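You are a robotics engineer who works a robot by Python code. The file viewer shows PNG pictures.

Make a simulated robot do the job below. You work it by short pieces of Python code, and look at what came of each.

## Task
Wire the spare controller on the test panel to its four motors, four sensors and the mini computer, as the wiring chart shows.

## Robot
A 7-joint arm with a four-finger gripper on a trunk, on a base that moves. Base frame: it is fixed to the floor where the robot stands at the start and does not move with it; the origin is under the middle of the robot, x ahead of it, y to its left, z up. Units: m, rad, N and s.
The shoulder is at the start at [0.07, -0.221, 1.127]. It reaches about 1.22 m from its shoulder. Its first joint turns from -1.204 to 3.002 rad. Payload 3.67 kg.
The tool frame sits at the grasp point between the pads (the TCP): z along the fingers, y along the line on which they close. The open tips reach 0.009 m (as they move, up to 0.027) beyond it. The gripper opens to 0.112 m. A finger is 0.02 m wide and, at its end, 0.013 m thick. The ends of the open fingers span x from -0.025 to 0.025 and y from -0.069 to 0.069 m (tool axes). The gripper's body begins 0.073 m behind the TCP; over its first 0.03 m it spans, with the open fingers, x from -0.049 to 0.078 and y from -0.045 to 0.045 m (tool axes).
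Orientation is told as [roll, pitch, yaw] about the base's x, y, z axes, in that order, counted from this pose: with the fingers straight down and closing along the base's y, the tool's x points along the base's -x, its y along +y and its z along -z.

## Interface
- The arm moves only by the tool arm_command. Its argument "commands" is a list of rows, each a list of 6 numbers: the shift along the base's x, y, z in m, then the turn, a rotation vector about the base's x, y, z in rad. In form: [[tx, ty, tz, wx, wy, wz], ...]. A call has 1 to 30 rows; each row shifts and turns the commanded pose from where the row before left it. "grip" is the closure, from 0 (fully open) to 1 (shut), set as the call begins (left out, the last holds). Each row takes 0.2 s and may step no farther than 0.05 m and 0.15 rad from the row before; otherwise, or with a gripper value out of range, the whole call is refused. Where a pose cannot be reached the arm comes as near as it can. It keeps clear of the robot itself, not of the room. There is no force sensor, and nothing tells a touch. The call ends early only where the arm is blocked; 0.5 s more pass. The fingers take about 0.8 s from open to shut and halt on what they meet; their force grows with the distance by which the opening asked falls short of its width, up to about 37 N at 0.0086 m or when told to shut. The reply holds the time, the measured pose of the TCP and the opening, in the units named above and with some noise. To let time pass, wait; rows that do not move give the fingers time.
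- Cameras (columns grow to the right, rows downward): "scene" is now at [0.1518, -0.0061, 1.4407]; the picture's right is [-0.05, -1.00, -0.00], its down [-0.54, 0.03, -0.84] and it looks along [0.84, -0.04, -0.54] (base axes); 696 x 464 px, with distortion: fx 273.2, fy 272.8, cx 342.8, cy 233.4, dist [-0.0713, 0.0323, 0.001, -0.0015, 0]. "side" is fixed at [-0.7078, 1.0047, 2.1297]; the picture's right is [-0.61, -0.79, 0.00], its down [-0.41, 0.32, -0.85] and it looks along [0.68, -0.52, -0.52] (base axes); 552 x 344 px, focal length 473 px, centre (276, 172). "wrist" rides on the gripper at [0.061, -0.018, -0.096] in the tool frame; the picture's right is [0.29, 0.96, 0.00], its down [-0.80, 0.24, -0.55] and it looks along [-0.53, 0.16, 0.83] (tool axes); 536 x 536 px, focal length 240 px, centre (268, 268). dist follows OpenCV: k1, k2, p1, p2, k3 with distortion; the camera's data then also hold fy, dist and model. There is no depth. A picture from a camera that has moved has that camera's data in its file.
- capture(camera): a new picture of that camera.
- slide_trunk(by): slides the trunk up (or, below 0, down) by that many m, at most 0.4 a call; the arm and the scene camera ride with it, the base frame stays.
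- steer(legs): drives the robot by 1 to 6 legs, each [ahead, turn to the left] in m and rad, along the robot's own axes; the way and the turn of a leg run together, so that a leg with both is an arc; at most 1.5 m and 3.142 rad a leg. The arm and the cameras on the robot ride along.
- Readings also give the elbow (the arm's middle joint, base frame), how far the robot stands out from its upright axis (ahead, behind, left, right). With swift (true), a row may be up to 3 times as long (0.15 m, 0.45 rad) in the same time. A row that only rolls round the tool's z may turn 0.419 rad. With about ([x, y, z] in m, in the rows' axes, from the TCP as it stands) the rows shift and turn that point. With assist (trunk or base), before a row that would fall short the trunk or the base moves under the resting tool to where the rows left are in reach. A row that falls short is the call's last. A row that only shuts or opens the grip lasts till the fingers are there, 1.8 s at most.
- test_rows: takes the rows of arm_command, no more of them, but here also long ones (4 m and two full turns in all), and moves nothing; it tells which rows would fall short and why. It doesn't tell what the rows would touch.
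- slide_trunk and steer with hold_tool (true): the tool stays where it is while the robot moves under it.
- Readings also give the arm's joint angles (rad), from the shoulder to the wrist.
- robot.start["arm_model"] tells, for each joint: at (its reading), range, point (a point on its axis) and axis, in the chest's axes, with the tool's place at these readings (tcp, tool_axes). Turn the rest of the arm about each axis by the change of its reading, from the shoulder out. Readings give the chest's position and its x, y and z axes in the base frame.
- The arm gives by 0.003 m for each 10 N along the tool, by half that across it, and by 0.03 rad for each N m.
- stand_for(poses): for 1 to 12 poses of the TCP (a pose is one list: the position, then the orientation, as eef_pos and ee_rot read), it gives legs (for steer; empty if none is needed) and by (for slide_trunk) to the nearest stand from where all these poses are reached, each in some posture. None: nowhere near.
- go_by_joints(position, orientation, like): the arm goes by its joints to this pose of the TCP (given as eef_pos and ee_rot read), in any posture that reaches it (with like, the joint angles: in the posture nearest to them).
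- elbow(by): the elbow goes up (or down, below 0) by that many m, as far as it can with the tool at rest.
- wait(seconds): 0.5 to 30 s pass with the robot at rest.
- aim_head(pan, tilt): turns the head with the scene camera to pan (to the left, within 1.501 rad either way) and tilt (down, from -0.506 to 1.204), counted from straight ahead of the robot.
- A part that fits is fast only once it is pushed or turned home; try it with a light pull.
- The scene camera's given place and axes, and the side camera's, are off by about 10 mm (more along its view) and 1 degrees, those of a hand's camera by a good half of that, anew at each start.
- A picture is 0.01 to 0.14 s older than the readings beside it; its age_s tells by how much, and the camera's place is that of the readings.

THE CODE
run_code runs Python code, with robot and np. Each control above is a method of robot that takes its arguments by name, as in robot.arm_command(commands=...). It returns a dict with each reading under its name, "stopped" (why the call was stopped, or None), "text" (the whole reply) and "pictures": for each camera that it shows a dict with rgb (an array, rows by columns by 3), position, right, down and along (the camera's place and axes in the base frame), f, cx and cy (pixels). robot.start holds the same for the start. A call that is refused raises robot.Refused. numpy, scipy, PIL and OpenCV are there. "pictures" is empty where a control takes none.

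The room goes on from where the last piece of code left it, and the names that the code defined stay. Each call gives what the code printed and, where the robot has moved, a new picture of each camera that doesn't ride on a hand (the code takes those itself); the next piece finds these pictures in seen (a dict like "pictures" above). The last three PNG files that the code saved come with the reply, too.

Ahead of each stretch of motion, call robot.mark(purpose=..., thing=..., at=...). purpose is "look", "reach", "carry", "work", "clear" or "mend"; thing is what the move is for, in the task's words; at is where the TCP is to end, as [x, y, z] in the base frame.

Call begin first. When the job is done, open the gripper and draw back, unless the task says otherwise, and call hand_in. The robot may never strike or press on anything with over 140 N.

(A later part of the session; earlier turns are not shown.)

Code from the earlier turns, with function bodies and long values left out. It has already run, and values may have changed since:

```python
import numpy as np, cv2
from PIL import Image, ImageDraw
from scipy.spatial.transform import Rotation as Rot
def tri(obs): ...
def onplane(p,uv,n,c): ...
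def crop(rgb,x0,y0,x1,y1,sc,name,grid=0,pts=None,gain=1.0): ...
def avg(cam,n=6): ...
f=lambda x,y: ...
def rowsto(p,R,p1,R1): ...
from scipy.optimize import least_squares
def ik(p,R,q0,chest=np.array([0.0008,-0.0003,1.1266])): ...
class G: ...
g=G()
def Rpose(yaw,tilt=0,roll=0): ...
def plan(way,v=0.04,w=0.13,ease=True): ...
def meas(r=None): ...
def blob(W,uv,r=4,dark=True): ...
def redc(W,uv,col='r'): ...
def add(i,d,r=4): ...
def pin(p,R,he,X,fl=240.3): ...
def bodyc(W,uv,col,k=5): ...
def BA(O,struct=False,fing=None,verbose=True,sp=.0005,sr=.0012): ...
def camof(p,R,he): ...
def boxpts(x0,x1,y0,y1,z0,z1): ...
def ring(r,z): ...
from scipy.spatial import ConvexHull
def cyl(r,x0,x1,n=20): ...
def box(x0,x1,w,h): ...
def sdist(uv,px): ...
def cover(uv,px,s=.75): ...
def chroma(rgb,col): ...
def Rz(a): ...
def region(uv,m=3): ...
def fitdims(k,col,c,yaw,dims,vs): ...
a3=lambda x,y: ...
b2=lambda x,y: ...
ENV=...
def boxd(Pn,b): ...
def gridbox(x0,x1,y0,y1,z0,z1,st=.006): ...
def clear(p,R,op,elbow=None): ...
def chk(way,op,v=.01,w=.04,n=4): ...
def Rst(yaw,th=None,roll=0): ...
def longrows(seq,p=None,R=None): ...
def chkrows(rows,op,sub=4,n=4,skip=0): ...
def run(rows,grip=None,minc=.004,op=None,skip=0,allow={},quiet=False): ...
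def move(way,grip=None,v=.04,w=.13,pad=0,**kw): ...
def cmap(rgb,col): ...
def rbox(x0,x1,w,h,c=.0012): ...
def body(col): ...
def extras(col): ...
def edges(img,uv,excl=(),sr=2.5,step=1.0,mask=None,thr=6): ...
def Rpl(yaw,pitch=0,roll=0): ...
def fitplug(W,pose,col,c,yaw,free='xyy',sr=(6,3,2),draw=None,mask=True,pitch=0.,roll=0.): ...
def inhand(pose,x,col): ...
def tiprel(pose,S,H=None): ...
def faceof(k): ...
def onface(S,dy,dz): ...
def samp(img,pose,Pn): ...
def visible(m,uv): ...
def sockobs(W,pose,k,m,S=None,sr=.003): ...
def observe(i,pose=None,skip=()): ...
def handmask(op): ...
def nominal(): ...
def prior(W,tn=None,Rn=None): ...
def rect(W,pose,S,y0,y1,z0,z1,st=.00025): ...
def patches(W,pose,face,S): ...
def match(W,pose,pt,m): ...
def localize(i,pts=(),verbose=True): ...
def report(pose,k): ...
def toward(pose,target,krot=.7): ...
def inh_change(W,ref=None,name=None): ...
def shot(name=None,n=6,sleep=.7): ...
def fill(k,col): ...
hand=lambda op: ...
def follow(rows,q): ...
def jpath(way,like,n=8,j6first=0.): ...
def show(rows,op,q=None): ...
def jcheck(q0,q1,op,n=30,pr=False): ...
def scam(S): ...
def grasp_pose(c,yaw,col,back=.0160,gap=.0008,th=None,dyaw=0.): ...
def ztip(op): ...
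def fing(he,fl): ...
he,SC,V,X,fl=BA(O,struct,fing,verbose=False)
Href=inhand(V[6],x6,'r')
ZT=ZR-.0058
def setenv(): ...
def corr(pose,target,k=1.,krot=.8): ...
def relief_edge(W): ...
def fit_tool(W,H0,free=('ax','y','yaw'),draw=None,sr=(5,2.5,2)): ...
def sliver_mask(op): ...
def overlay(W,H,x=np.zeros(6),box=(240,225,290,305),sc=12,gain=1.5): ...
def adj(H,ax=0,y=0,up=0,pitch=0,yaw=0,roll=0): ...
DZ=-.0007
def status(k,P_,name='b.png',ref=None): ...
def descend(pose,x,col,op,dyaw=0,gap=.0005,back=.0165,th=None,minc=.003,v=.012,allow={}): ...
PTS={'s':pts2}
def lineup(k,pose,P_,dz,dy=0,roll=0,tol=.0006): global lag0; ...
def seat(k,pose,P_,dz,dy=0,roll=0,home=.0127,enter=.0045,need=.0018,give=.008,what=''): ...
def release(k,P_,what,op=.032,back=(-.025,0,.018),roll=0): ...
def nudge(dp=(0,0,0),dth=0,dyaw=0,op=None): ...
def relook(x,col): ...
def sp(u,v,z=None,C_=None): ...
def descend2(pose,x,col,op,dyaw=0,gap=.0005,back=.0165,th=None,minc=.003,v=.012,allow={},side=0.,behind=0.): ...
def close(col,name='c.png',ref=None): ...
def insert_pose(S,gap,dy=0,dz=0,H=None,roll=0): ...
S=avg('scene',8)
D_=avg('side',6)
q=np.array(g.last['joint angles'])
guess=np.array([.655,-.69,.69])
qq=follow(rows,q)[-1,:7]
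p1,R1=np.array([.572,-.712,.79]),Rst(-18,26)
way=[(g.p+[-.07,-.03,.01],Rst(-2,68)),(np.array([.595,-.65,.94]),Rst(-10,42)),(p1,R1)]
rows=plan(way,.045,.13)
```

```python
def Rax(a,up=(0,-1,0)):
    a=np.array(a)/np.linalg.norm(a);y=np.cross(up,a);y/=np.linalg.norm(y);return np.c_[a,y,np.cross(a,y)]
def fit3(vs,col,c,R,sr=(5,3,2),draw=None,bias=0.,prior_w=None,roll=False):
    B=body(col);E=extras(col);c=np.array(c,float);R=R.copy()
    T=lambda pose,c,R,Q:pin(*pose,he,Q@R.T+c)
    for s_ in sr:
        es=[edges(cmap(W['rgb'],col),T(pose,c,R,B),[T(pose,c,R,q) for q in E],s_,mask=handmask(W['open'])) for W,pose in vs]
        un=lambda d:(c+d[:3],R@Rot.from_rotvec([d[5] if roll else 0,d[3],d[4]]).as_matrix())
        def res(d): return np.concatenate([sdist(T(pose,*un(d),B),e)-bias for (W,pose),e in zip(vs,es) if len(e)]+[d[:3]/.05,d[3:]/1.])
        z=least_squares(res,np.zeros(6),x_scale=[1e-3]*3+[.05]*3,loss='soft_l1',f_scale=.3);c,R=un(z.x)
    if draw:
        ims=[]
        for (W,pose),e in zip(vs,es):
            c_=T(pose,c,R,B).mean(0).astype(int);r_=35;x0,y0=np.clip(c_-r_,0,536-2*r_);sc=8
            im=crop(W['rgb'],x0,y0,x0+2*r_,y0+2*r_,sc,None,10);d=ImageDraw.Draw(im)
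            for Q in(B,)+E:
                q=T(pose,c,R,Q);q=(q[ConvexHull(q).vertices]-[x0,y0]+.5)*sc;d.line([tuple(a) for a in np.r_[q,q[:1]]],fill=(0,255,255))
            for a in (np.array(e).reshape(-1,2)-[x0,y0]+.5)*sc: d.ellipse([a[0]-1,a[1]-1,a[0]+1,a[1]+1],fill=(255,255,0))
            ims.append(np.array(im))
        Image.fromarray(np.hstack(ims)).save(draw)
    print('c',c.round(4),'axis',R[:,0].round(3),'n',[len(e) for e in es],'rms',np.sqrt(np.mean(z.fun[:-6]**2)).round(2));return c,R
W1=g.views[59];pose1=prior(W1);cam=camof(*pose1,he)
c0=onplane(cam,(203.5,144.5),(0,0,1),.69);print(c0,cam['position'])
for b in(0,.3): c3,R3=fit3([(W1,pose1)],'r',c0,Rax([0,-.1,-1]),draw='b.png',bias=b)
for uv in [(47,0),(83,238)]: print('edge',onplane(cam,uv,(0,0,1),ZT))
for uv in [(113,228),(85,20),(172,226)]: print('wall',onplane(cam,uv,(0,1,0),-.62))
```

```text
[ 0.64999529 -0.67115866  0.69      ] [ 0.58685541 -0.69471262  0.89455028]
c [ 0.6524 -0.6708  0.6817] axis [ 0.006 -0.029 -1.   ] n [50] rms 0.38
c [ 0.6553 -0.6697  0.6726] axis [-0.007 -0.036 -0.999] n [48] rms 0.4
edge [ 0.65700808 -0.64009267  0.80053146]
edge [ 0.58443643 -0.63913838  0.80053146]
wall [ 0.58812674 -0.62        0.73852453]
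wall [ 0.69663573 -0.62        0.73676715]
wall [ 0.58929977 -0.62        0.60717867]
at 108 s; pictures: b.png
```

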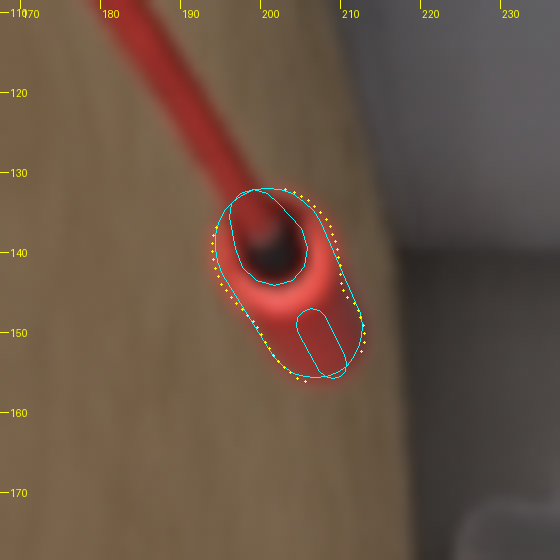

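```python
APX=np.array([-.025,0,.026])
def gpose3(c,Rp,along=.0047,up=.0053,off=(0,0,0),th=None):
    R=Rp@Rst(0,th);return c+Rp@(np.array([-along,0,-up])+off)-R@APX,R
c3=np.array([.653,-.6705,.680]);az=np.radians(-78);UP=np.array([np.cos(az),np.sin(az),0])
Rp=Rax([0,-.03,-1],UP);print(Rp.round(2))
ENV['lead']=(.646,.675,-.677,-.64,.65,.80)
pg,Rg=gpose3(c3,Rp);pp,_=gpose3(c3,Rp,off=(-.012,0,.035))
way=[(np.array([.612,-.755,.755]),Rst(-48,5)),(pp,Rg)]
rows=plan(way,.04,.13);show(rows,.032,np.array(g.last['joint angles']));print(pg,pp,clear(pg,Rg,.032)[:6])
r=run(rows,minc=.012)
W2=shot('a.png');pose2=prior(W2)
print(pin(*pose2,he,c3))
```

```text
[[ 0.    0.98  0.21]
 [-0.03  0.21 -0.98]
 [-1.   -0.01  0.03]]
11 every row is in reach [(('finger', 'lead'), 18, 11), (('box', 'lead'), 27, 11), (('knuckle', 'lead'), 28, 11)]
[[2.54 1.89 0.56 1.89 1.1  1.23 0.55 0.  ]
 [2.55 1.59 0.33 1.68 1.39 1.17 0.84 0.  ]
 [2.24 1.33 0.39 1.47 1.83 1.07 0.98 0.  ]
 [2.   1.2  0.5  1.28 2.21 1.1  1.07 0.  ]]
[ 0.65845156 -0.69545718  0.70301336] [ 0.6657316  -0.72931645  0.71603454] [(np.float64(-0.007470333115929817), 'finger', 'lead'), (np.float64(-0.005137242946880893), 'knuckle', 'lead'), (np.float64(-0.0018349987269221657), 'box', 'lead'), (np.float64(0.00575410788166261), 'palm', 'lead'), (np.float64(0.022600792197496087), 'finger', 'table'), (np.float64(0.027172801284904735), 'box', 'table')]
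clear [('finger/lead', 18.2, 11), ('box/lead', 27.4, 11), ('knuckle/lead', 28.4, 11)] rows 11
t 110.5 pos [ 0.6652 -0.7291  0.7161] err [-0.5  0.2  0.1] rot [ 0.62 -0.51  0.82] open 0.0317 ('q', [2.002, 1.18, 0.482, 1.271, 2.271, 1.096, 1.079], 'el', [0.2776, -0.6972, 1.186], 'ch', [-0.0015, -0.0075, 1.1286])
view 60 nu 1 diff [4.6, 4.0, 1.2, 11.3]
[[252.24489861 274.96313476]]
at 111 s; pictures: scene, side, a.png
```

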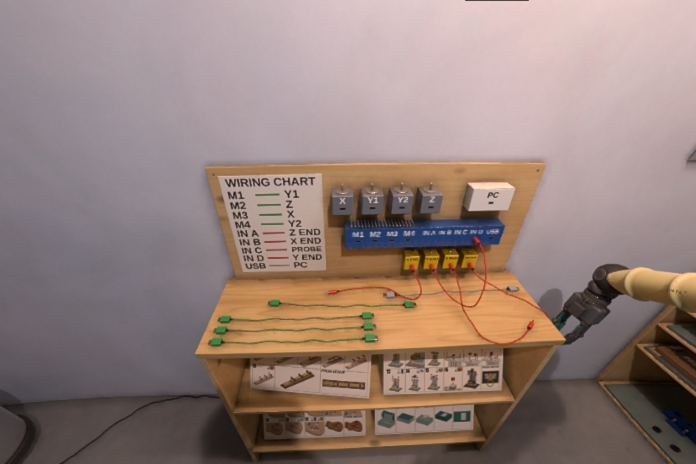

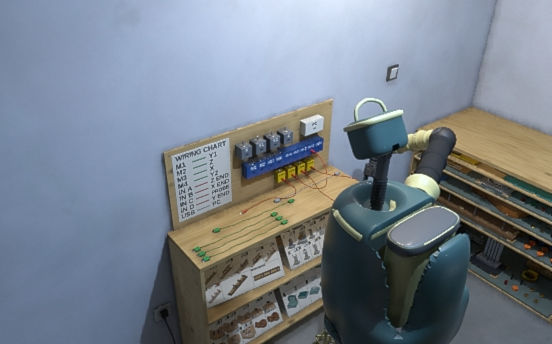

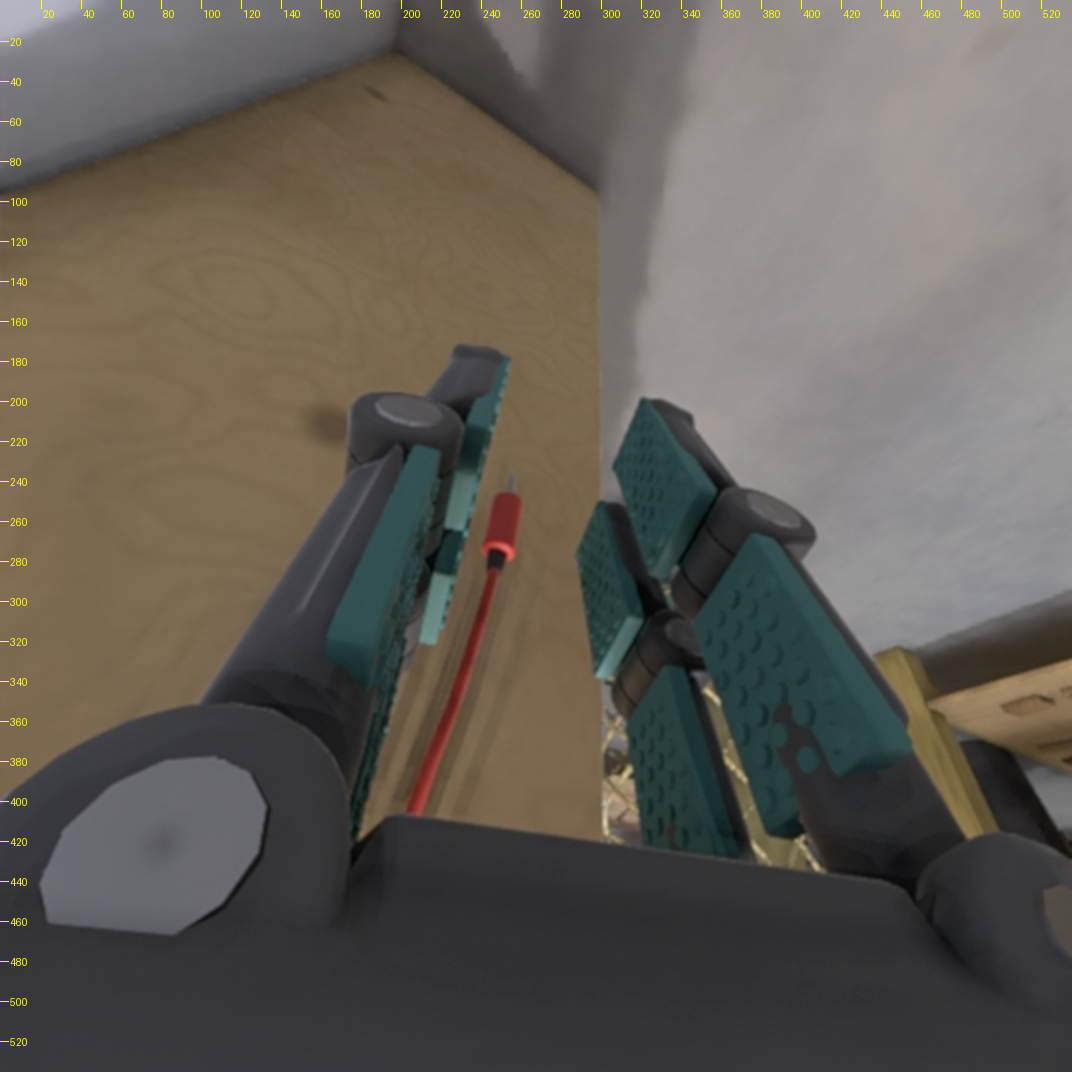

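```python
cA=tri([(camof(*pose1,he),(203.3,144)),(camof(*pose2,he),(250.5,262))]);print(cA)
cA=cA[0] if isinstance(cA,tuple) else cA
for b in(0,.3): c3,R3=fit3([(W1,pose1),(W2,pose2)],'r',cA,Rp,draw='b.png',bias=b)
print(g.last['robot x, y, heading'] if 'robot x, y, heading' in g.last else g.last['text'])
```

```text
(array([ 0.65632671, -0.66903556,  0.66827167]), [0.0008863191660673028, 0.0008863191660673495])
c [ 0.6552 -0.6698  0.6696] axis [-0.007 -0.046 -0.999] n [46, 69] rms 0.55
c [ 0.6552 -0.6699  0.6696] axis [-0.006 -0.049 -0.999] n [46, 69] rms 0.45
[-0.0022, 0.0022, -0.001]
at 111 s; pictures: b.png
```

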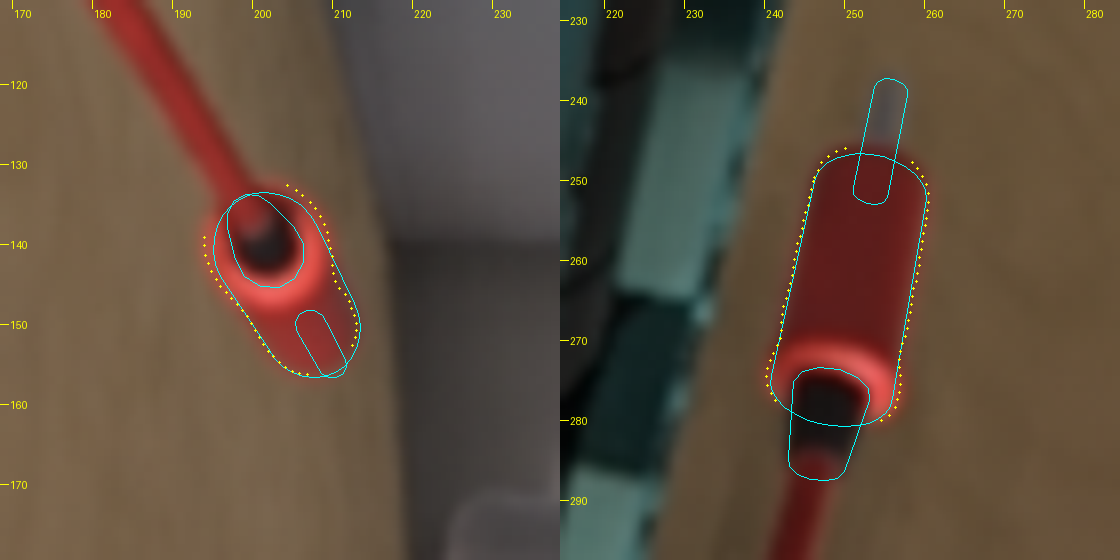

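```python
del ENV['lead']
Rp=Rax(R3[:,0],UP);pg,Rg=gpose3(c3,Rp)
t=corr(pose2,(pg,Rg))
r=move([(g.p+(t[0]-g.p)*[.7,.5,.9],t[1]),t],grip=1-.022/.112,v=.012,minc=.01,quiet=True)
W3=shot('a.png');pose3=prior(W3)
print('pose-target',(Rp.T@(pose3[0]-pg)*1e3).round(1),np.degrees(Rp.T@Rot.from_matrix(pose3[1]@Rg.T).as_rotvec()).round(2))
c4,R4=fit3([(W1,pose1),(W2,pose2),(W3,pose3)],'r',c3,Rp,draw='b.png',bias=.3)
print('centre from apex',Rp.T@(c4-pose3[0]-pose3[1]@APX)*1e3)
```

```text
t 112.8 pos [ 0.6598 -0.6958  0.6902] err [-1.5 -0.7 -2. ] rot [ 0.62 -0.43  0.67] open 0.0218 
view 61 nu 1 diff [7.3, 0.9, 1.0, 9.4]
pose-target [ 2.3 -1.6  0.7] [-0.1   0.34  0.23]
c [ 0.6552 -0.67    0.6694] axis [-0.003 -0.051 -0.999] n [46, 69, 45] rms 0.41
centre from apex [2.80156947 1.60119813 4.76456052]
at 113 s; pictures: scene, side, a.png, b.png
```

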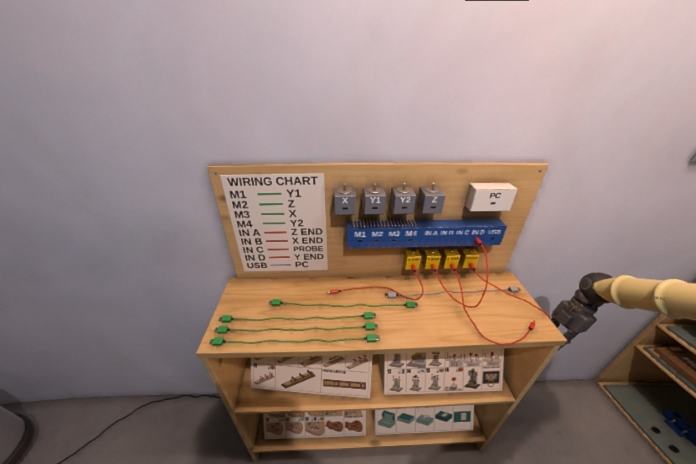

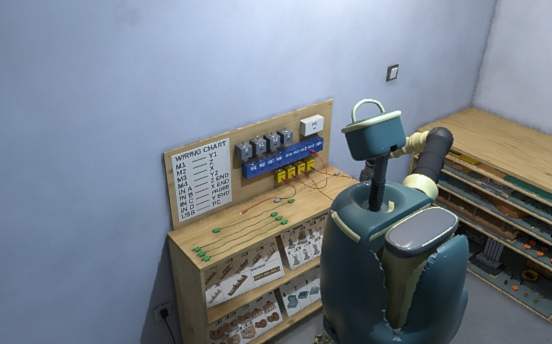

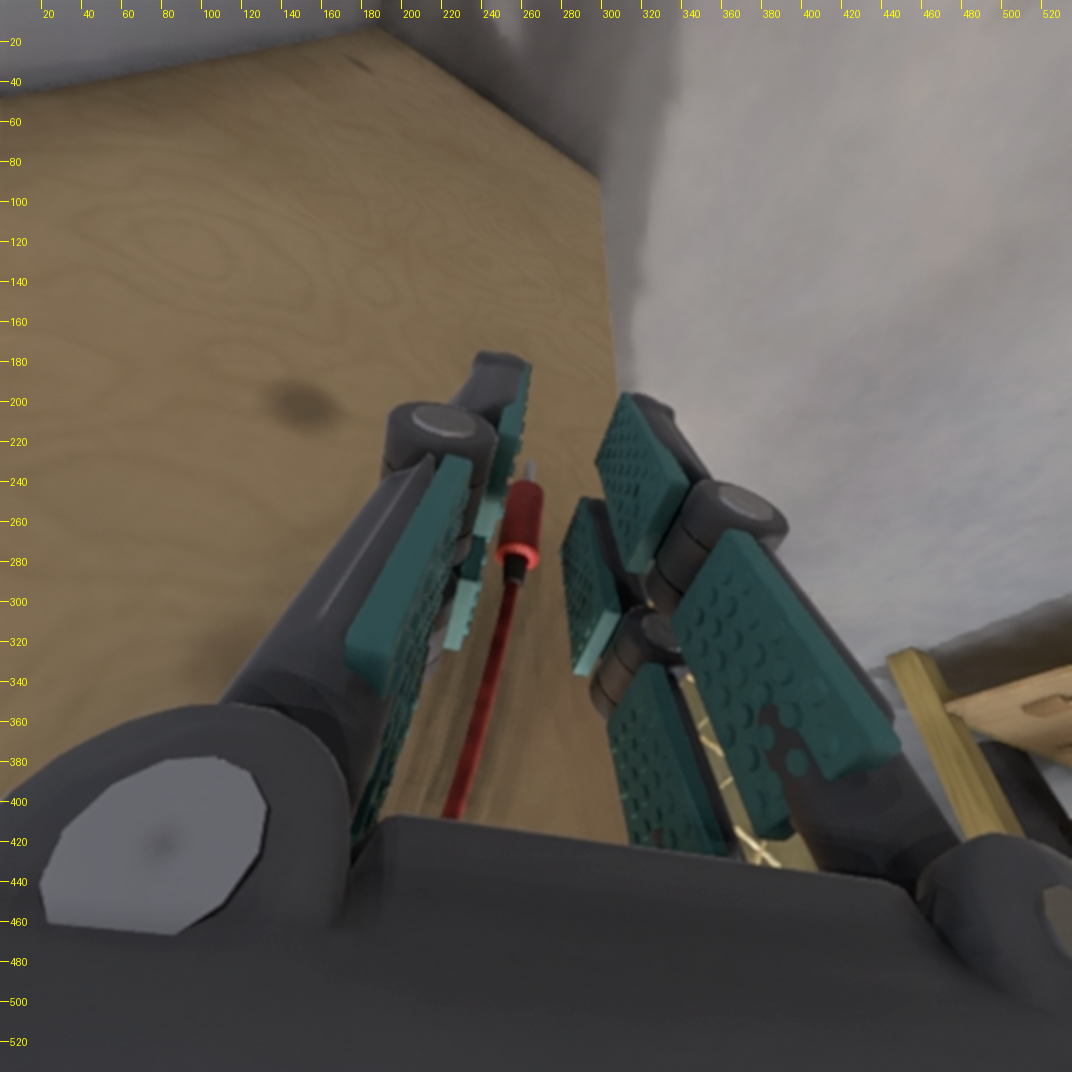

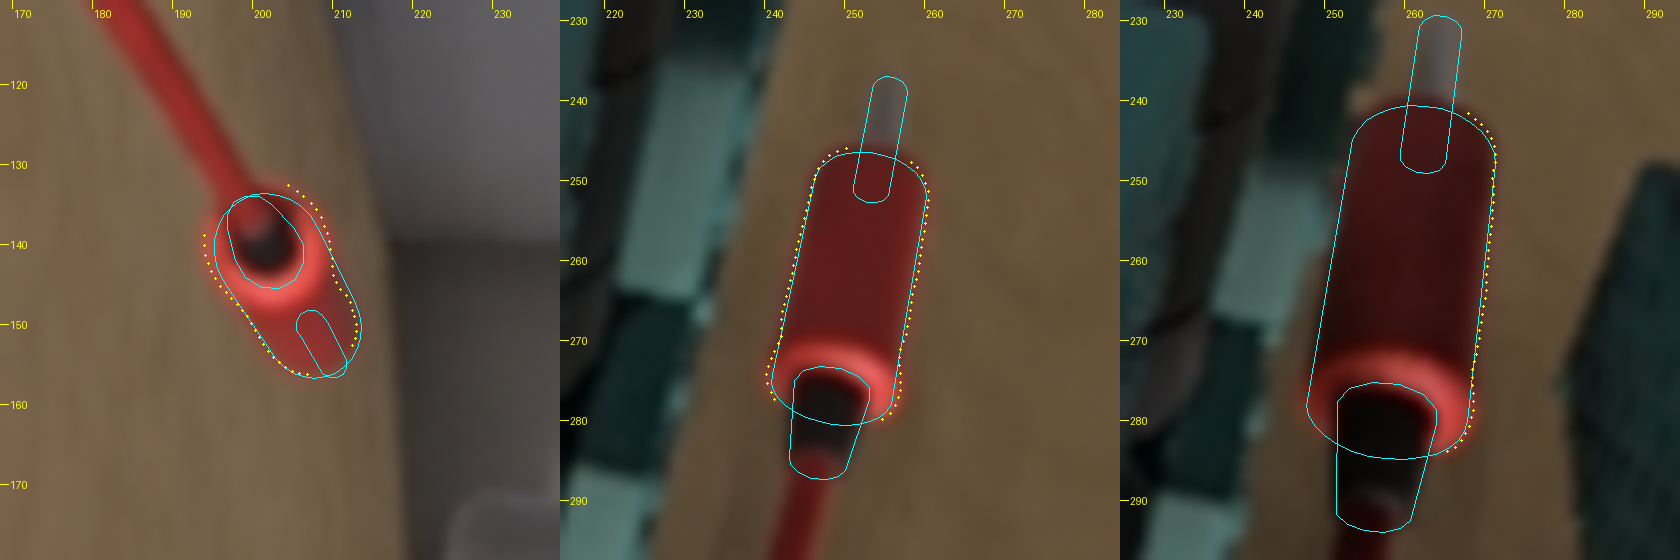

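```python
r=move([(g.p+Rp@[-.0021,.0016,-.0006],g.R)],minc=.01,quiet=True)
W4=shot();pose4=prior(W4)
c5,R5=fit3([(W1,pose1),(W2,pose2),(W3,pose3),(W4,pose4)],'r',c4,R4,bias=.3)
print('centre from apex',Rp.T@(c5-pose4[0]-pose4[1]@APX)*1e3)
c6,R6=fit3([(W1,pose1),(W4,pose4)],'r',c4,R4,draw='b.png',bias=.3)
print('centre from apex',Rp.T@(c6-pose4[0]-pose4[1]@APX)*1e3)
c7,R7=fit3([(W4,pose4)],'r',c4,R4,bias=.3)
print('centre from apex',Rp.T@(c7-pose4[0]-pose4[1]@APX)*1e3)
```

```text
t 113.7 pos [ 0.6616 -0.6952  0.6947] err [-1.1 -1.1  0.5] rot [ 0.8  -0.45  0.88] open 0.0218 
view 62 nu 1 diff [5.3, 3.4, 2.2, 3.1]
c [ 0.6552 -0.6699  0.6696] axis [-0.003 -0.048 -0.999] n [46, 69, 45, 43] rms 0.39
centre from apex [ 6.213082   -0.30981707  4.9291439 ]
c [ 0.6552 -0.6699  0.6706] axis [-0.004 -0.049 -0.999] n [47, 44] rms 0.45
centre from apex [ 5.27839954 -0.28114909  4.92943516]
c [ 0.6554 -0.6702  0.6706] axis [ 0.017 -0.084 -0.996] n [45] rms 0.18
centre from apex [ 5.27511404 -0.21165942  5.29881344]
at 114 s; pictures: scene, side, b.png
```

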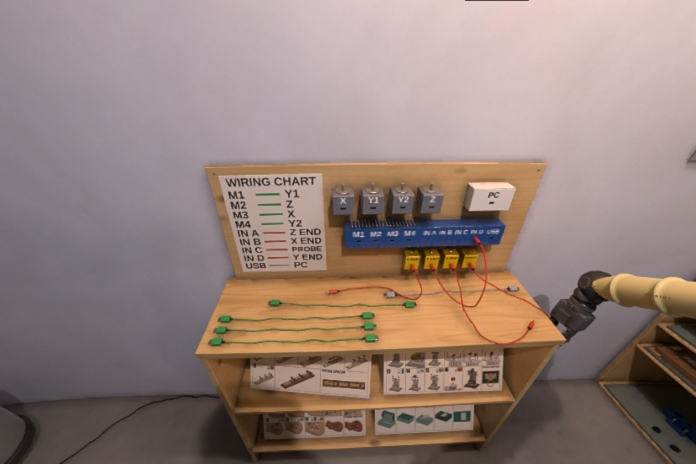

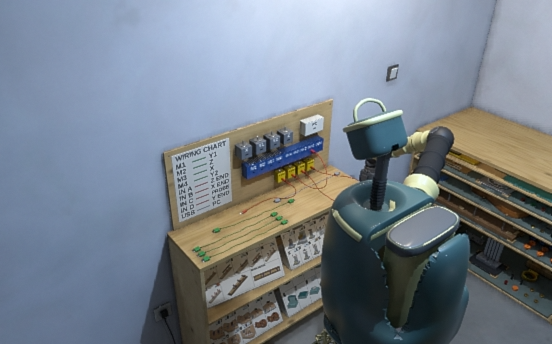

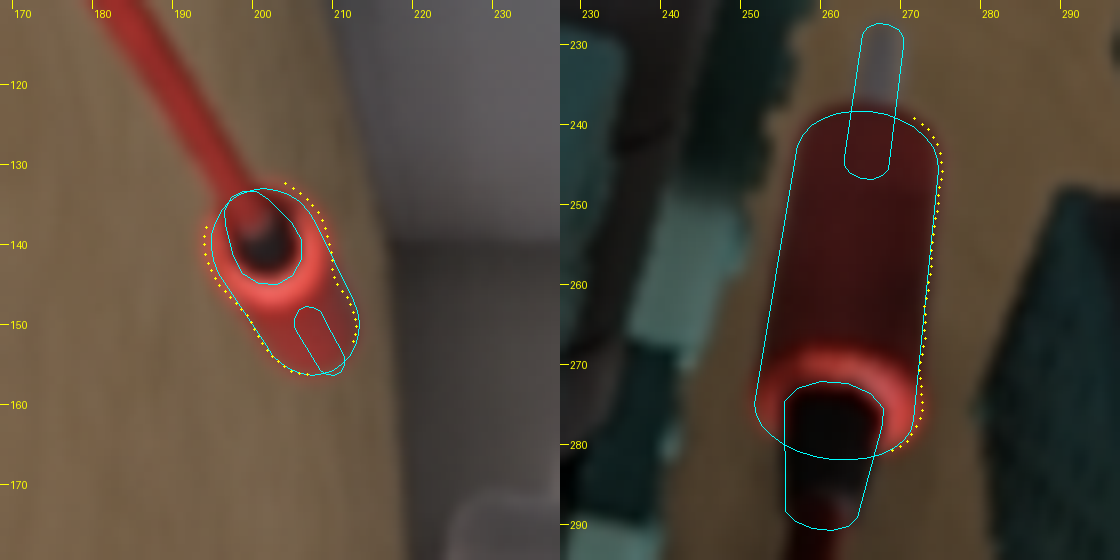

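```python
def close3(pose,c,Rp_,col,name='c.png'):
    r=run(np.zeros((1,6)),grip=1,minc=-.006,quiet=True);W=shot()
    p,R=pose;ct=R.T@(c-p);ct[1]=0;ax=R.T@Rp_[:,0];ax[1]=0;ax/=np.linalg.norm(ax)
    upv=np.cross(ax,[0,1,0]);upv*=np.sign(upv[0])
    g.H=dict(c=ct,R=np.c_[ax,np.cross(upv,ax),upv],col=col);g.ref=W
    print('H vs ref',(g.H['R'].T@(g.H['c']-Href['c'])*1e3).round(2),np.degrees(Rot.from_matrix(Href['R'].T@g.H['R']).as_rotvec()).round(1))
    Image.fromarray(np.hstack([overlay(g.views[7],Href),overlay(W,g.H,gain=3)])).save(name)
close3(pose4,c6,R6,'r')
g.pitch=-.4
pi,Ri=insert_pose(X['C'],.03,dz=DZ)
way=[(g.p+[.003,-.012,.10],g.R),(np.array([.675,-.69,.93]),Rst(-58,12)),(np.array([.70,-.56,1.03]),Rst(-22,50)),(pi+[-.025,-.02,.015],Rst(-3,70)),(pi,Ri)]
rows=plan(way,.04,.13);show(rows,.012,np.array(g.last['joint angles']));print(pi,DZ)
```

```text
t 115.4 pos [ 0.6608 -0.6946  0.6938] err [-1.9 -0.5 -0.4] rot [ 0.79 -0.45  0.77] open 0.0118 
view 63 nu 1 diff [11.1, 11.9, 8.0, 12.3]
H vs ref [ 0.29  0.   -0.59] [ 0.  -0.2  0. ]
20 every row is in reach [(('finger', 'table'), 25, 1), (('box', 'table'), 25, 1), (('knuckle', 'table'), 29, 1)]
[[2.04 1.17 0.45 1.34 2.22 1.07 1.18 0.  ]
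 [2.32 1.22 0.38 1.45 2.03 1.2  1.25 0.  ]
 [2.6  1.24 0.3  1.65 1.68 1.24 1.28 0.  ]
 [2.81 1.32 0.25 1.85 1.37 1.21 1.24 0.  ]
 [2.92 1.4  0.24 2.04 1.07 1.14 1.21 0.  ]
 [2.84 1.41 0.26 2.21 0.71 0.98 1.32 0.  ]
 [2.49 1.28 0.45 2.3  0.18 0.85 1.72 0.  ]]
[ 0.74146493 -0.38508815  1.00750108] -0.0007
at 115 s; pictures: scene, side, c.png
```

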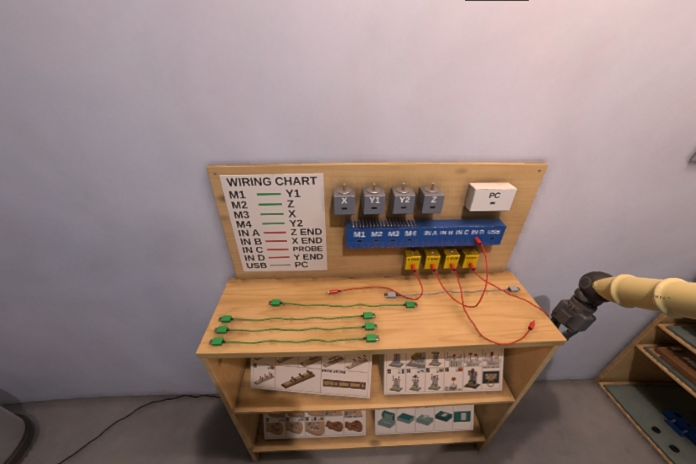

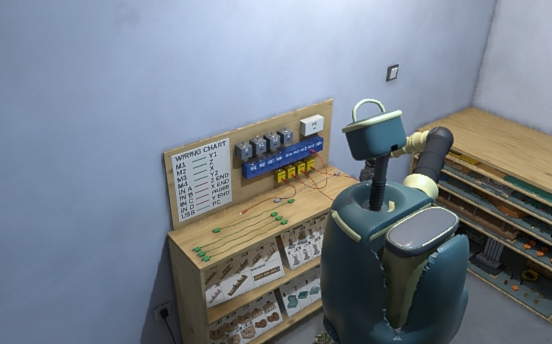

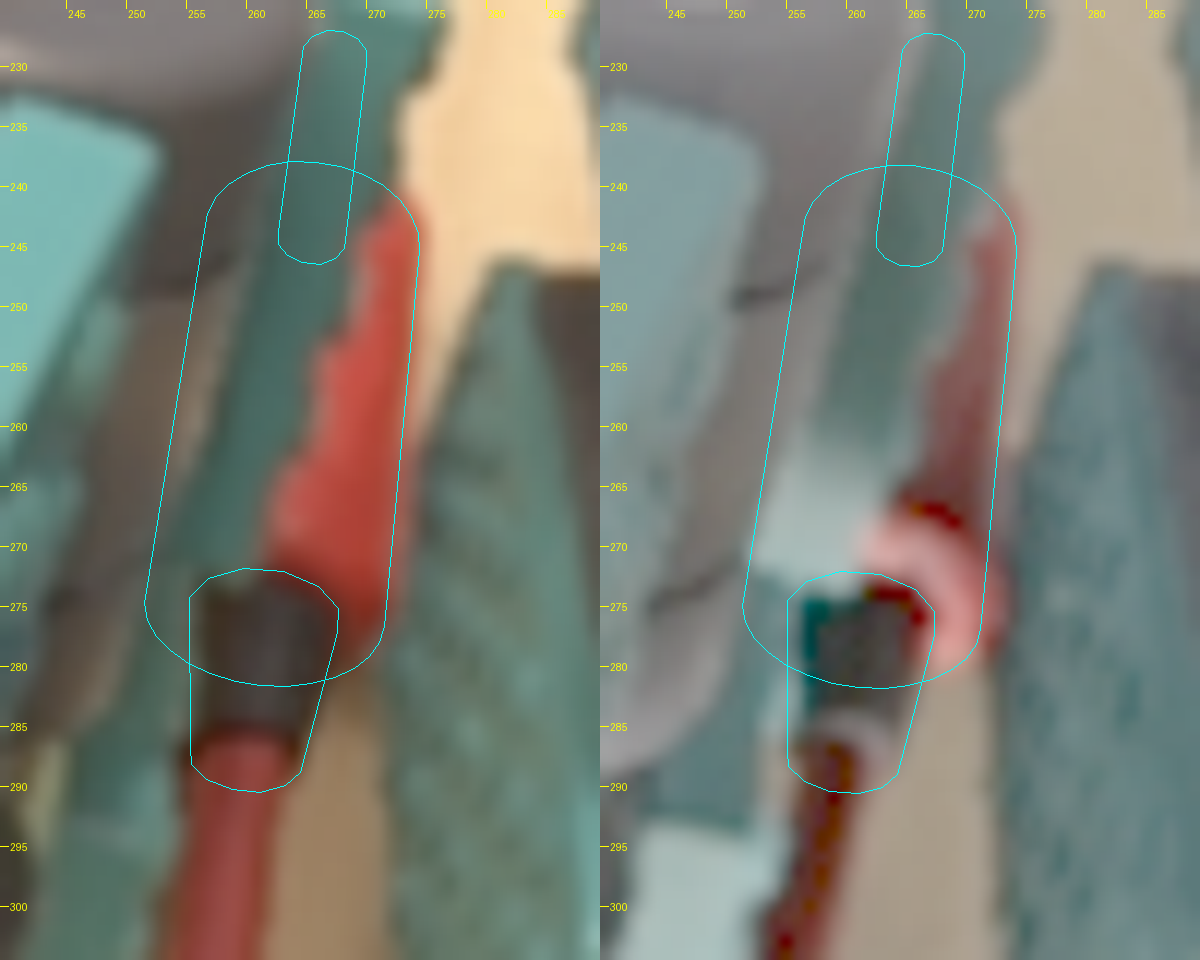

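```python
robot.mark(purpose='carry',thing='plug of the PROBE lead to IN C',at=insert_pose(X['C'],.003)[0].tolist())
r=run(rows,minc=.008)
W=shot('a.png');pose=localize(len(g.views)-1,PTS['c']+PTS['s']);report(pose,'C')
Image.fromarray(np.hstack([overlay(g.views[7],Href),overlay(W,g.H)])).save('b.png')
```

```text
clear [('finger/table', 24.6, 1), ('box/table', 24.8, 1), ('knuckle/table', 29.1, 1)] rows 20
t 119.9 pos [ 0.7413 -0.3866  1.0069] err [-0.2 -1.5 -0.6] rot [-0.91  0.51  0.6 ] open 0.0118 ('q', [2.34, 1.286, 0.581, 2.265, 0.136, 0.833, 1.7], 'el', [0.2081, -0.7152, 1.2205], 'ch', [-0.001, -0.001, 1.1267])
view 64 nu 1 diff [3.9, 5.2, 2.5, 8.2]
loc ['M4', 'A', 'B', 'USB'] 13 patches; shift [ 0.33  0.09 -0.88] [0.   0.11 0.08] rms px 0.13
tip vs C mm [-30.08  -0.83  -2.89] deg [-0.9   0.24  0.65]
at 120 s; pictures: scene, side, a.png, b.png
```

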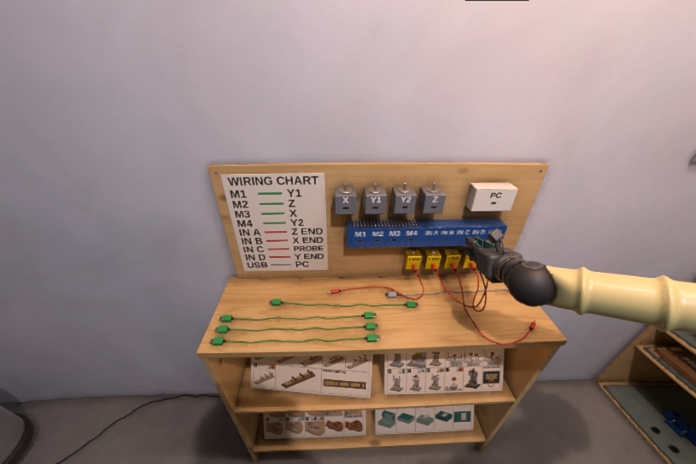

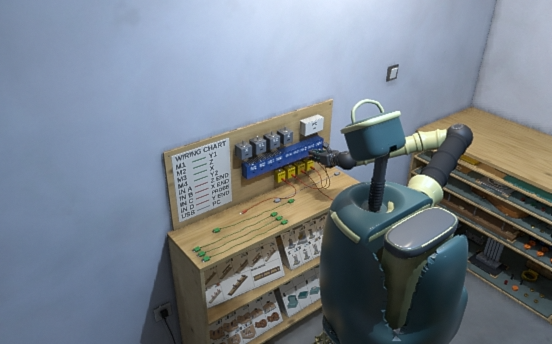

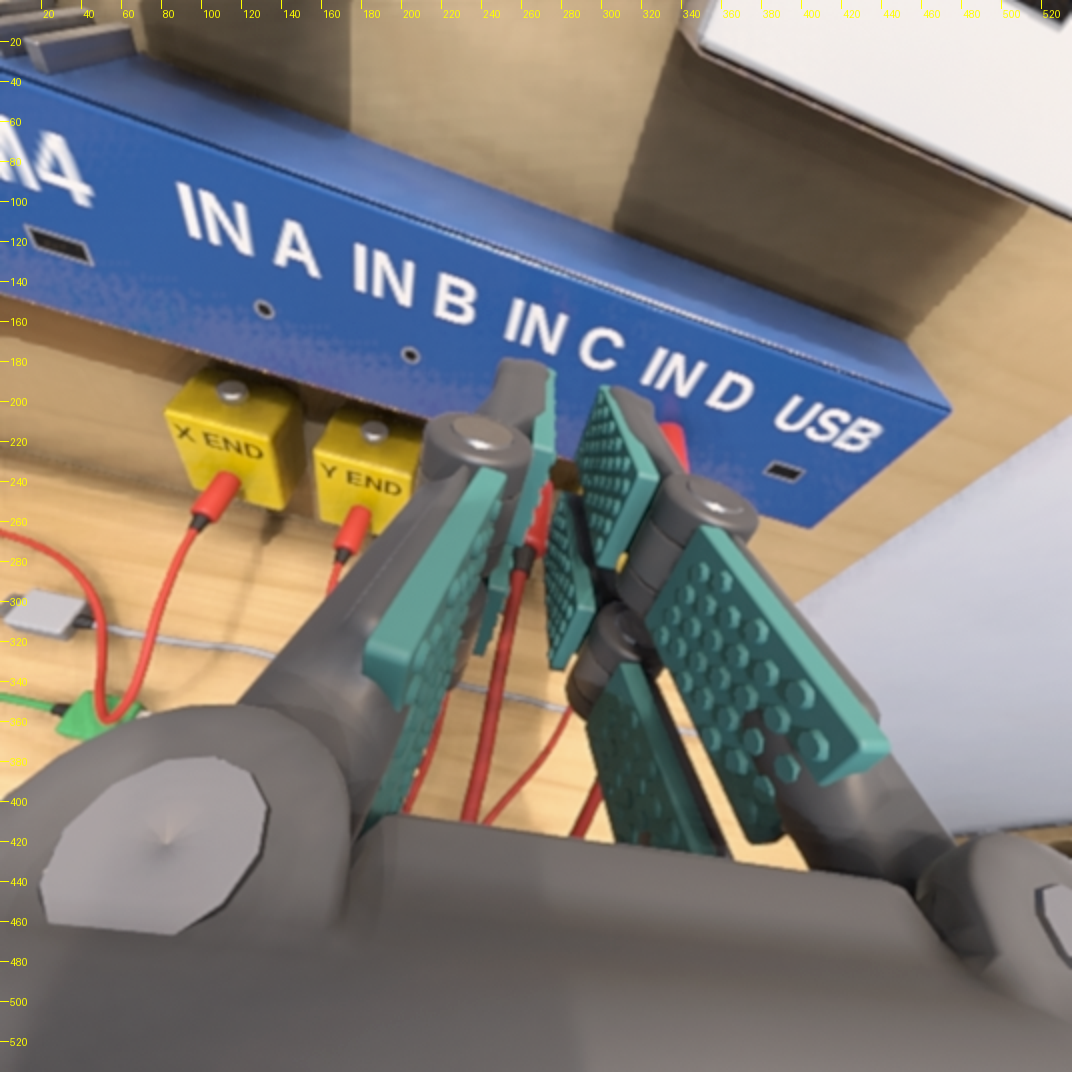

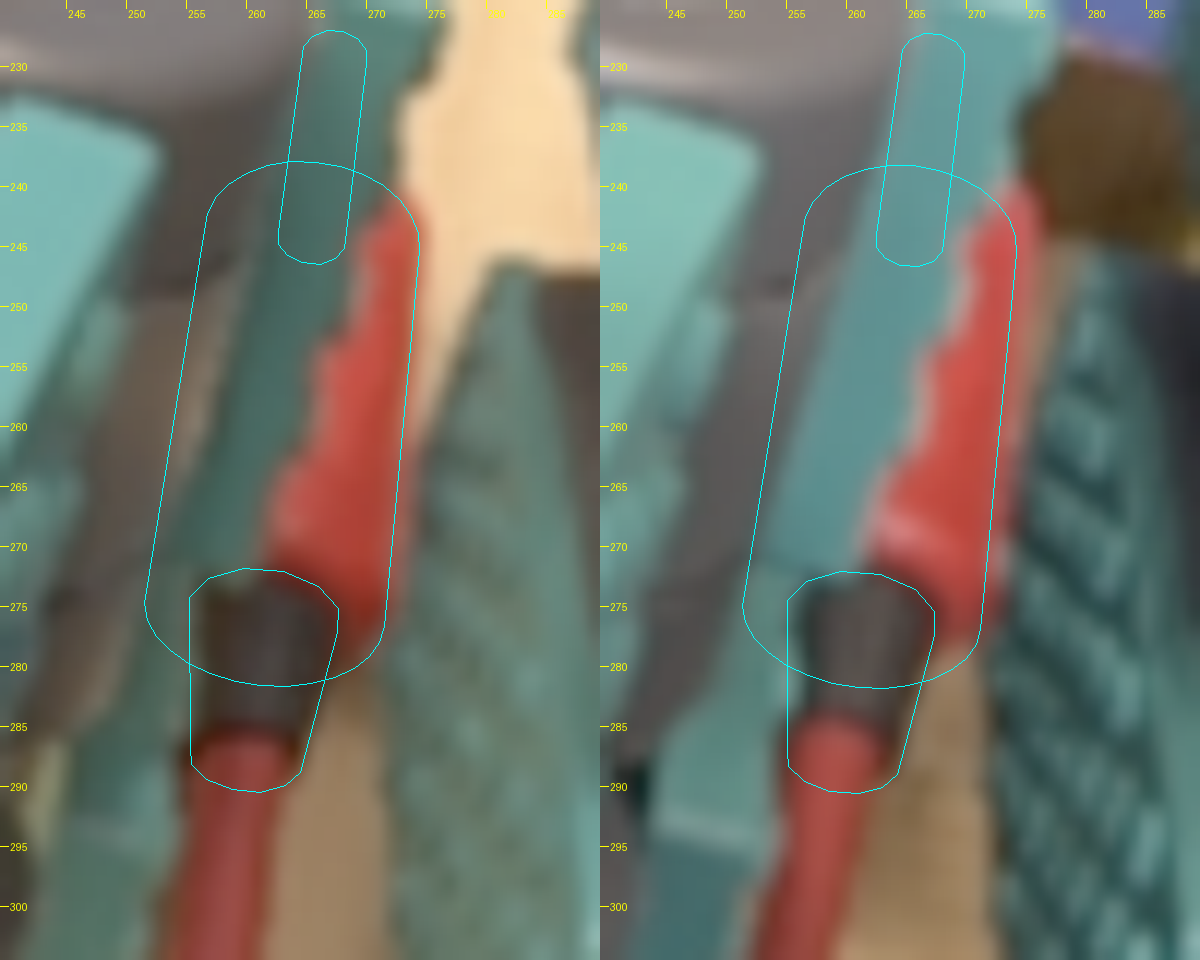

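```python
g.H=adj(g.H,ax=.7,up=.4,yaw=-.7)
new=patches(W,pose,'c',X['C']);have={(round(p[0][1],3)) for p in PTS['c']};PTS['c']+=[p for p in new if round(p[0][1],3) not in have];print(len(PTS['c']))
pose=lineup('C',pose,PTS['c'],DZ)
pose,ok=seat('C',pose,PTS['c'],DZ,home=.0135,what='the IN C socket');print(ok)
if ok: pose=release('C',PTS['c'],'IN C')
```

```text
10
t 121.4 pos [ 0.7643 -0.3857  1.0073] err [-3.3 -1.3 -1.6] rot [-1.03  0.34  0.49] open 0.0118 
view 65 nu 1 diff [11.5, 6.7, 10.4, 9.7]
loc ['A', 'B'] 7 patches; shift [ 0.21 -0.63  0.03] [-0.06  0.    0.03] rms px 0.06
tip vs C mm [-5.51 -0.83 -0.3 ] deg [-0.35 -0.43 -0.13]
t 122.5 pos [ 0.7756 -0.3842  1.0081] err [-2.1 -0.6 -0.4] rot [-1.    0.45  0.54] open 0.0118 
view 66 nu 1 diff [6.0, 2.8, 12.5, 21.0]
loc ['A'] 7 patches; shift [-0.63  0.3   0.05] [ 0.05  0.   -0.01] rms px 0.04
tip vs C mm [3.37 0.17 0.46] deg [-0.35 -0.31 -0.19]
give [ 1.1 -0.2 -1.3]
t 123.8 pos [ 0.7846 -0.3851  1.0089] err [-10.1  -1.5   0.4] rot [-1.04  1.26  0.32] open 0.0118 
view 67 nu 1 diff [6.2, 6.7, 1.7, 7.7]
loc ['A'] 5 patches; shift [ 0.32  0.23 -0.25] [ 0.07 -0.01 -0.02] rms px 0.06
tip vs C mm [12.7   0.21 -0.34] deg [-0.37  0.48 -0.27]
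give [ 8.4 -0.4 -1.2]
t 124.6 pos [ 0.7842 -0.3851  1.0084] err [ 0.4 -1.5 -0.1] rot [-1.12  0.39  0.38] open 0.0118 
view 68 nu 1 diff [0.8, 8.6, 7.8, 6.6]
loc ['A'] 5 patches; shift [ 0.11 -0.05  0.09] [ 0.05 -0.01 -0.03] rms px 0.04
tip vs C mm [12.67  0.17 -0.08] deg [-0.44 -0.36 -0.24]
give [-2.1 -0.3 -0.7]
True
t 126.5 pos [ 0.7583 -0.3836  1.0262] err [-0.5 -0.  -0.3] rot [-0.53  0.4   0.4 ] open 0.0316 
view 69 nu 1 diff [7.8, 4.3, 6.3, 1.6]
loc ['M4', 'A'] 4 patches; shift [-0.12 -1.05 -0.06] [-0.03 -0.01 -0.07] rms px 0.08
SEAT C [-12.51   0.08   0.  ] 70 0.61
at 126 s; pictures: scene, side, b.png, a.png, c.png
```

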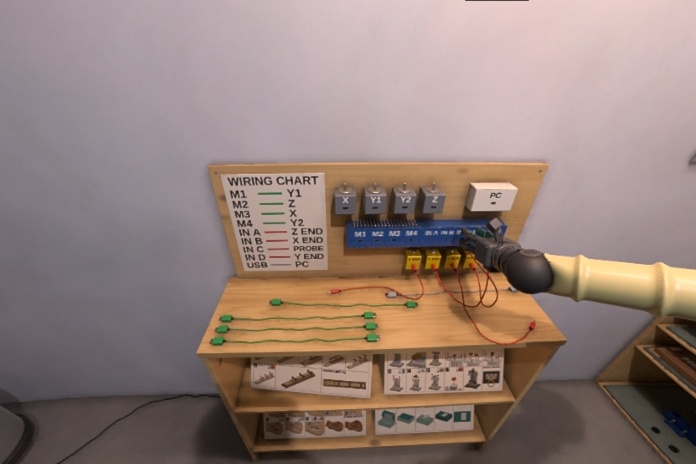

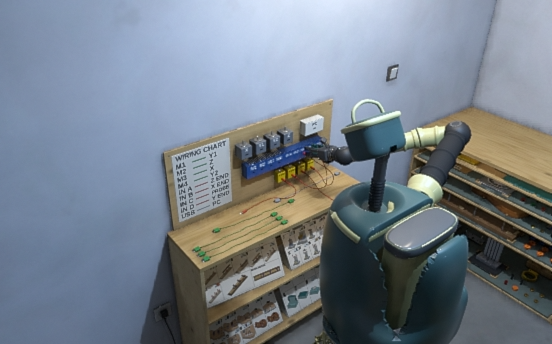

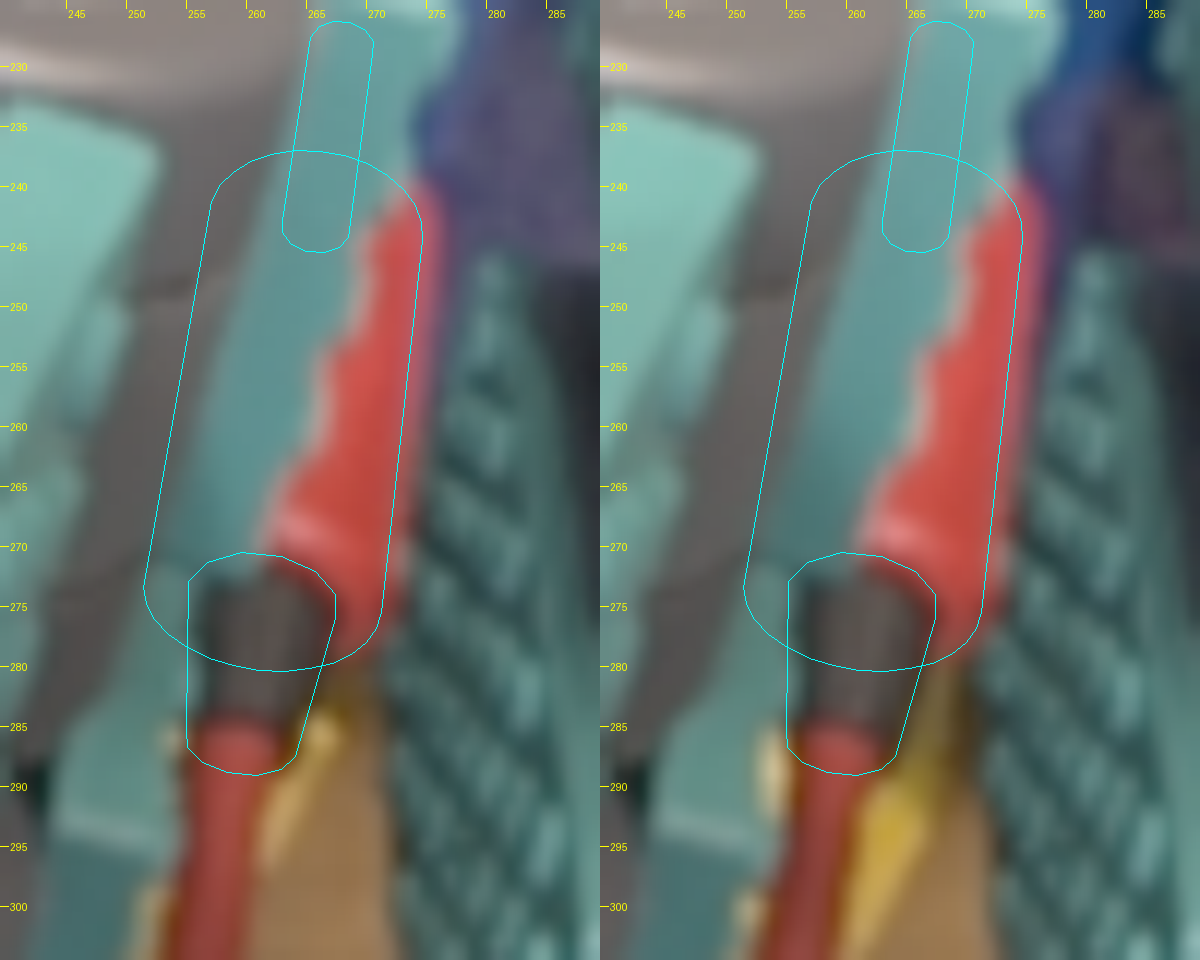

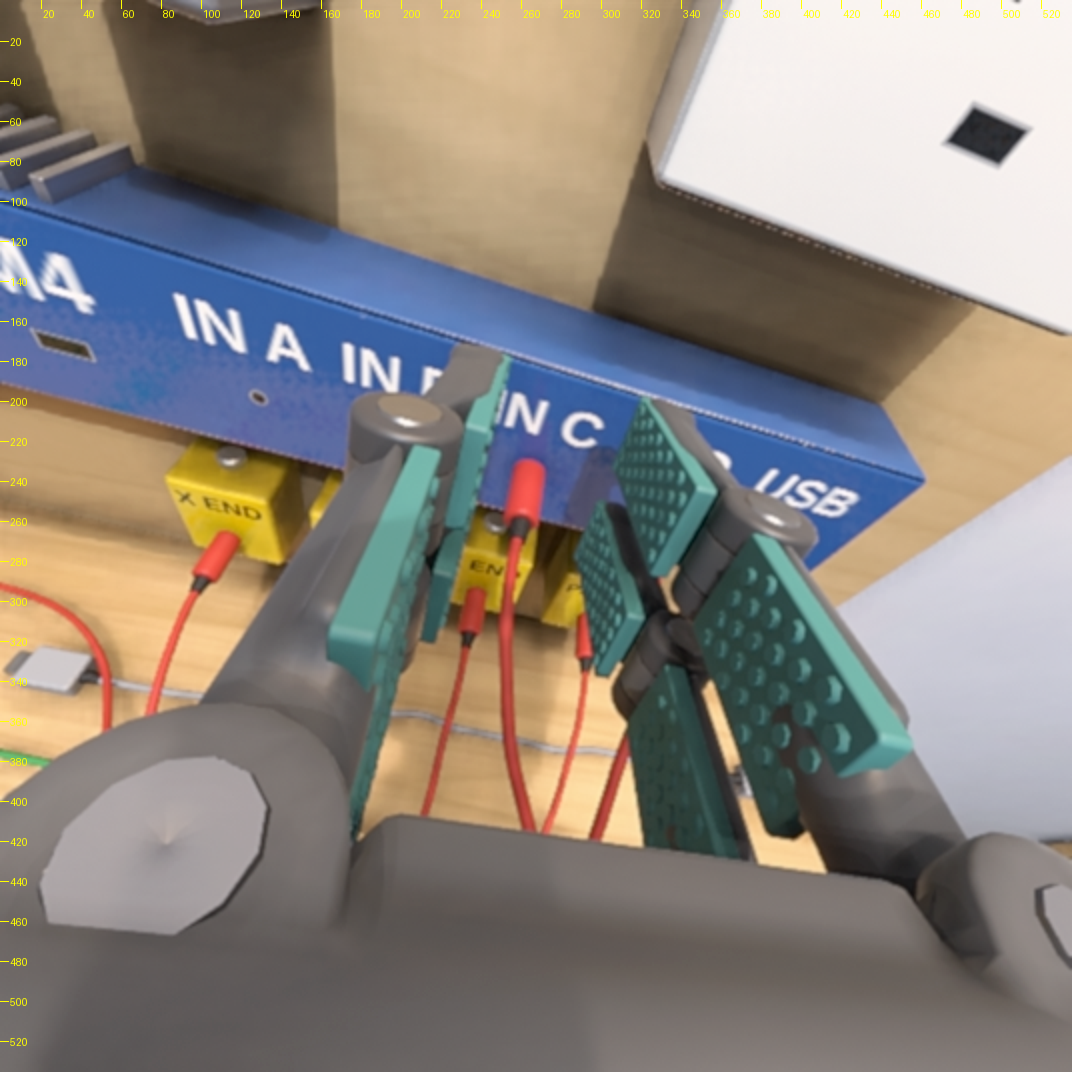

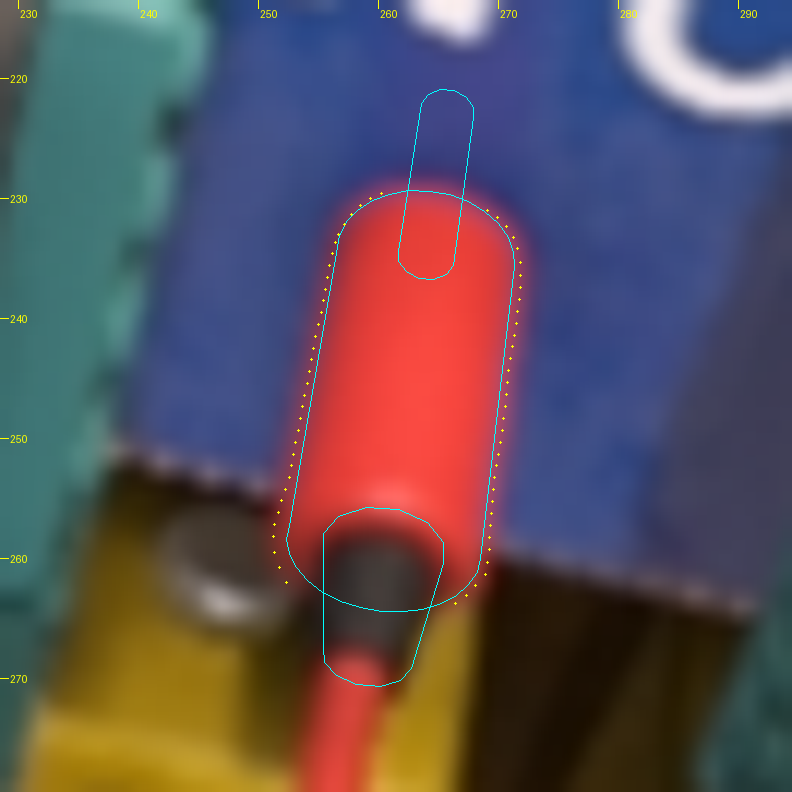

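```python
def corners(i,uv,r=24):
    W=g.views[i];u,v=map(int,uv);x0,y0=max(u-r,0),max(v-r,0);a=W['rgb'][y0:v+r,x0:u+r].astype(float).mean(2)
    m=(a<110).astype(np.uint8);n,l,st,ce=cv2.connectedComponentsWithStats(m);k=1+np.argmax(st[1:,4]);return np.argwhere(l==k)[:,::-1]+[x0,y0]
from scipy.optimize import minimize_scalar
def slotc(i,uv,x):
    cam=camof(*g.views[i]['pose'],he);P=np.array([onplane(cam,q,(1,0,0),x) for q in corners(i,uv)]);lo,hi=np.percentile(P,.3,0),np.percentile(P,99.7,0);return (lo+hi)/2,hi-lo
for x_ in(.808,.810,.812,.814): print(x_,[np.round(v*1e3,1) for v in slotc(58,(383,27),x_)+slotc(69,(493,67),x_)])
S=avg('scene',8);C=scam(S);crop(S['rgb'],430,240,590,360,8,'a.png',10,gain=1.3)
```

```text
0.808 [array([ 808. , -446.2, 1101.9]), array([ 0. , 11.8,  5. ]), array([ 808. , -441.9, 1101.9]), array([ 0. , 11.7,  5. ])]
0.81 [array([ 810. , -446.8, 1101.8]), array([ 0. , 12. ,  5.1]), array([ 810. , -443.1, 1101.8]), array([ 0. , 11.9,  5.1])]
0.812 [array([ 812. , -447.3, 1101.8]), array([ 0. , 12.1,  5.2]), array([ 812. , -444.4, 1101.8]), array([ 0. , 12.1,  5.2])]
0.814 [array([ 814. , -447.9, 1101.8]), array([ 0. , 12.3,  5.3]), array([ 814. , -445.7, 1101.8]), array([ 0. , 12.3,  5.3])]
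at 126 s; pictures: a.png
```

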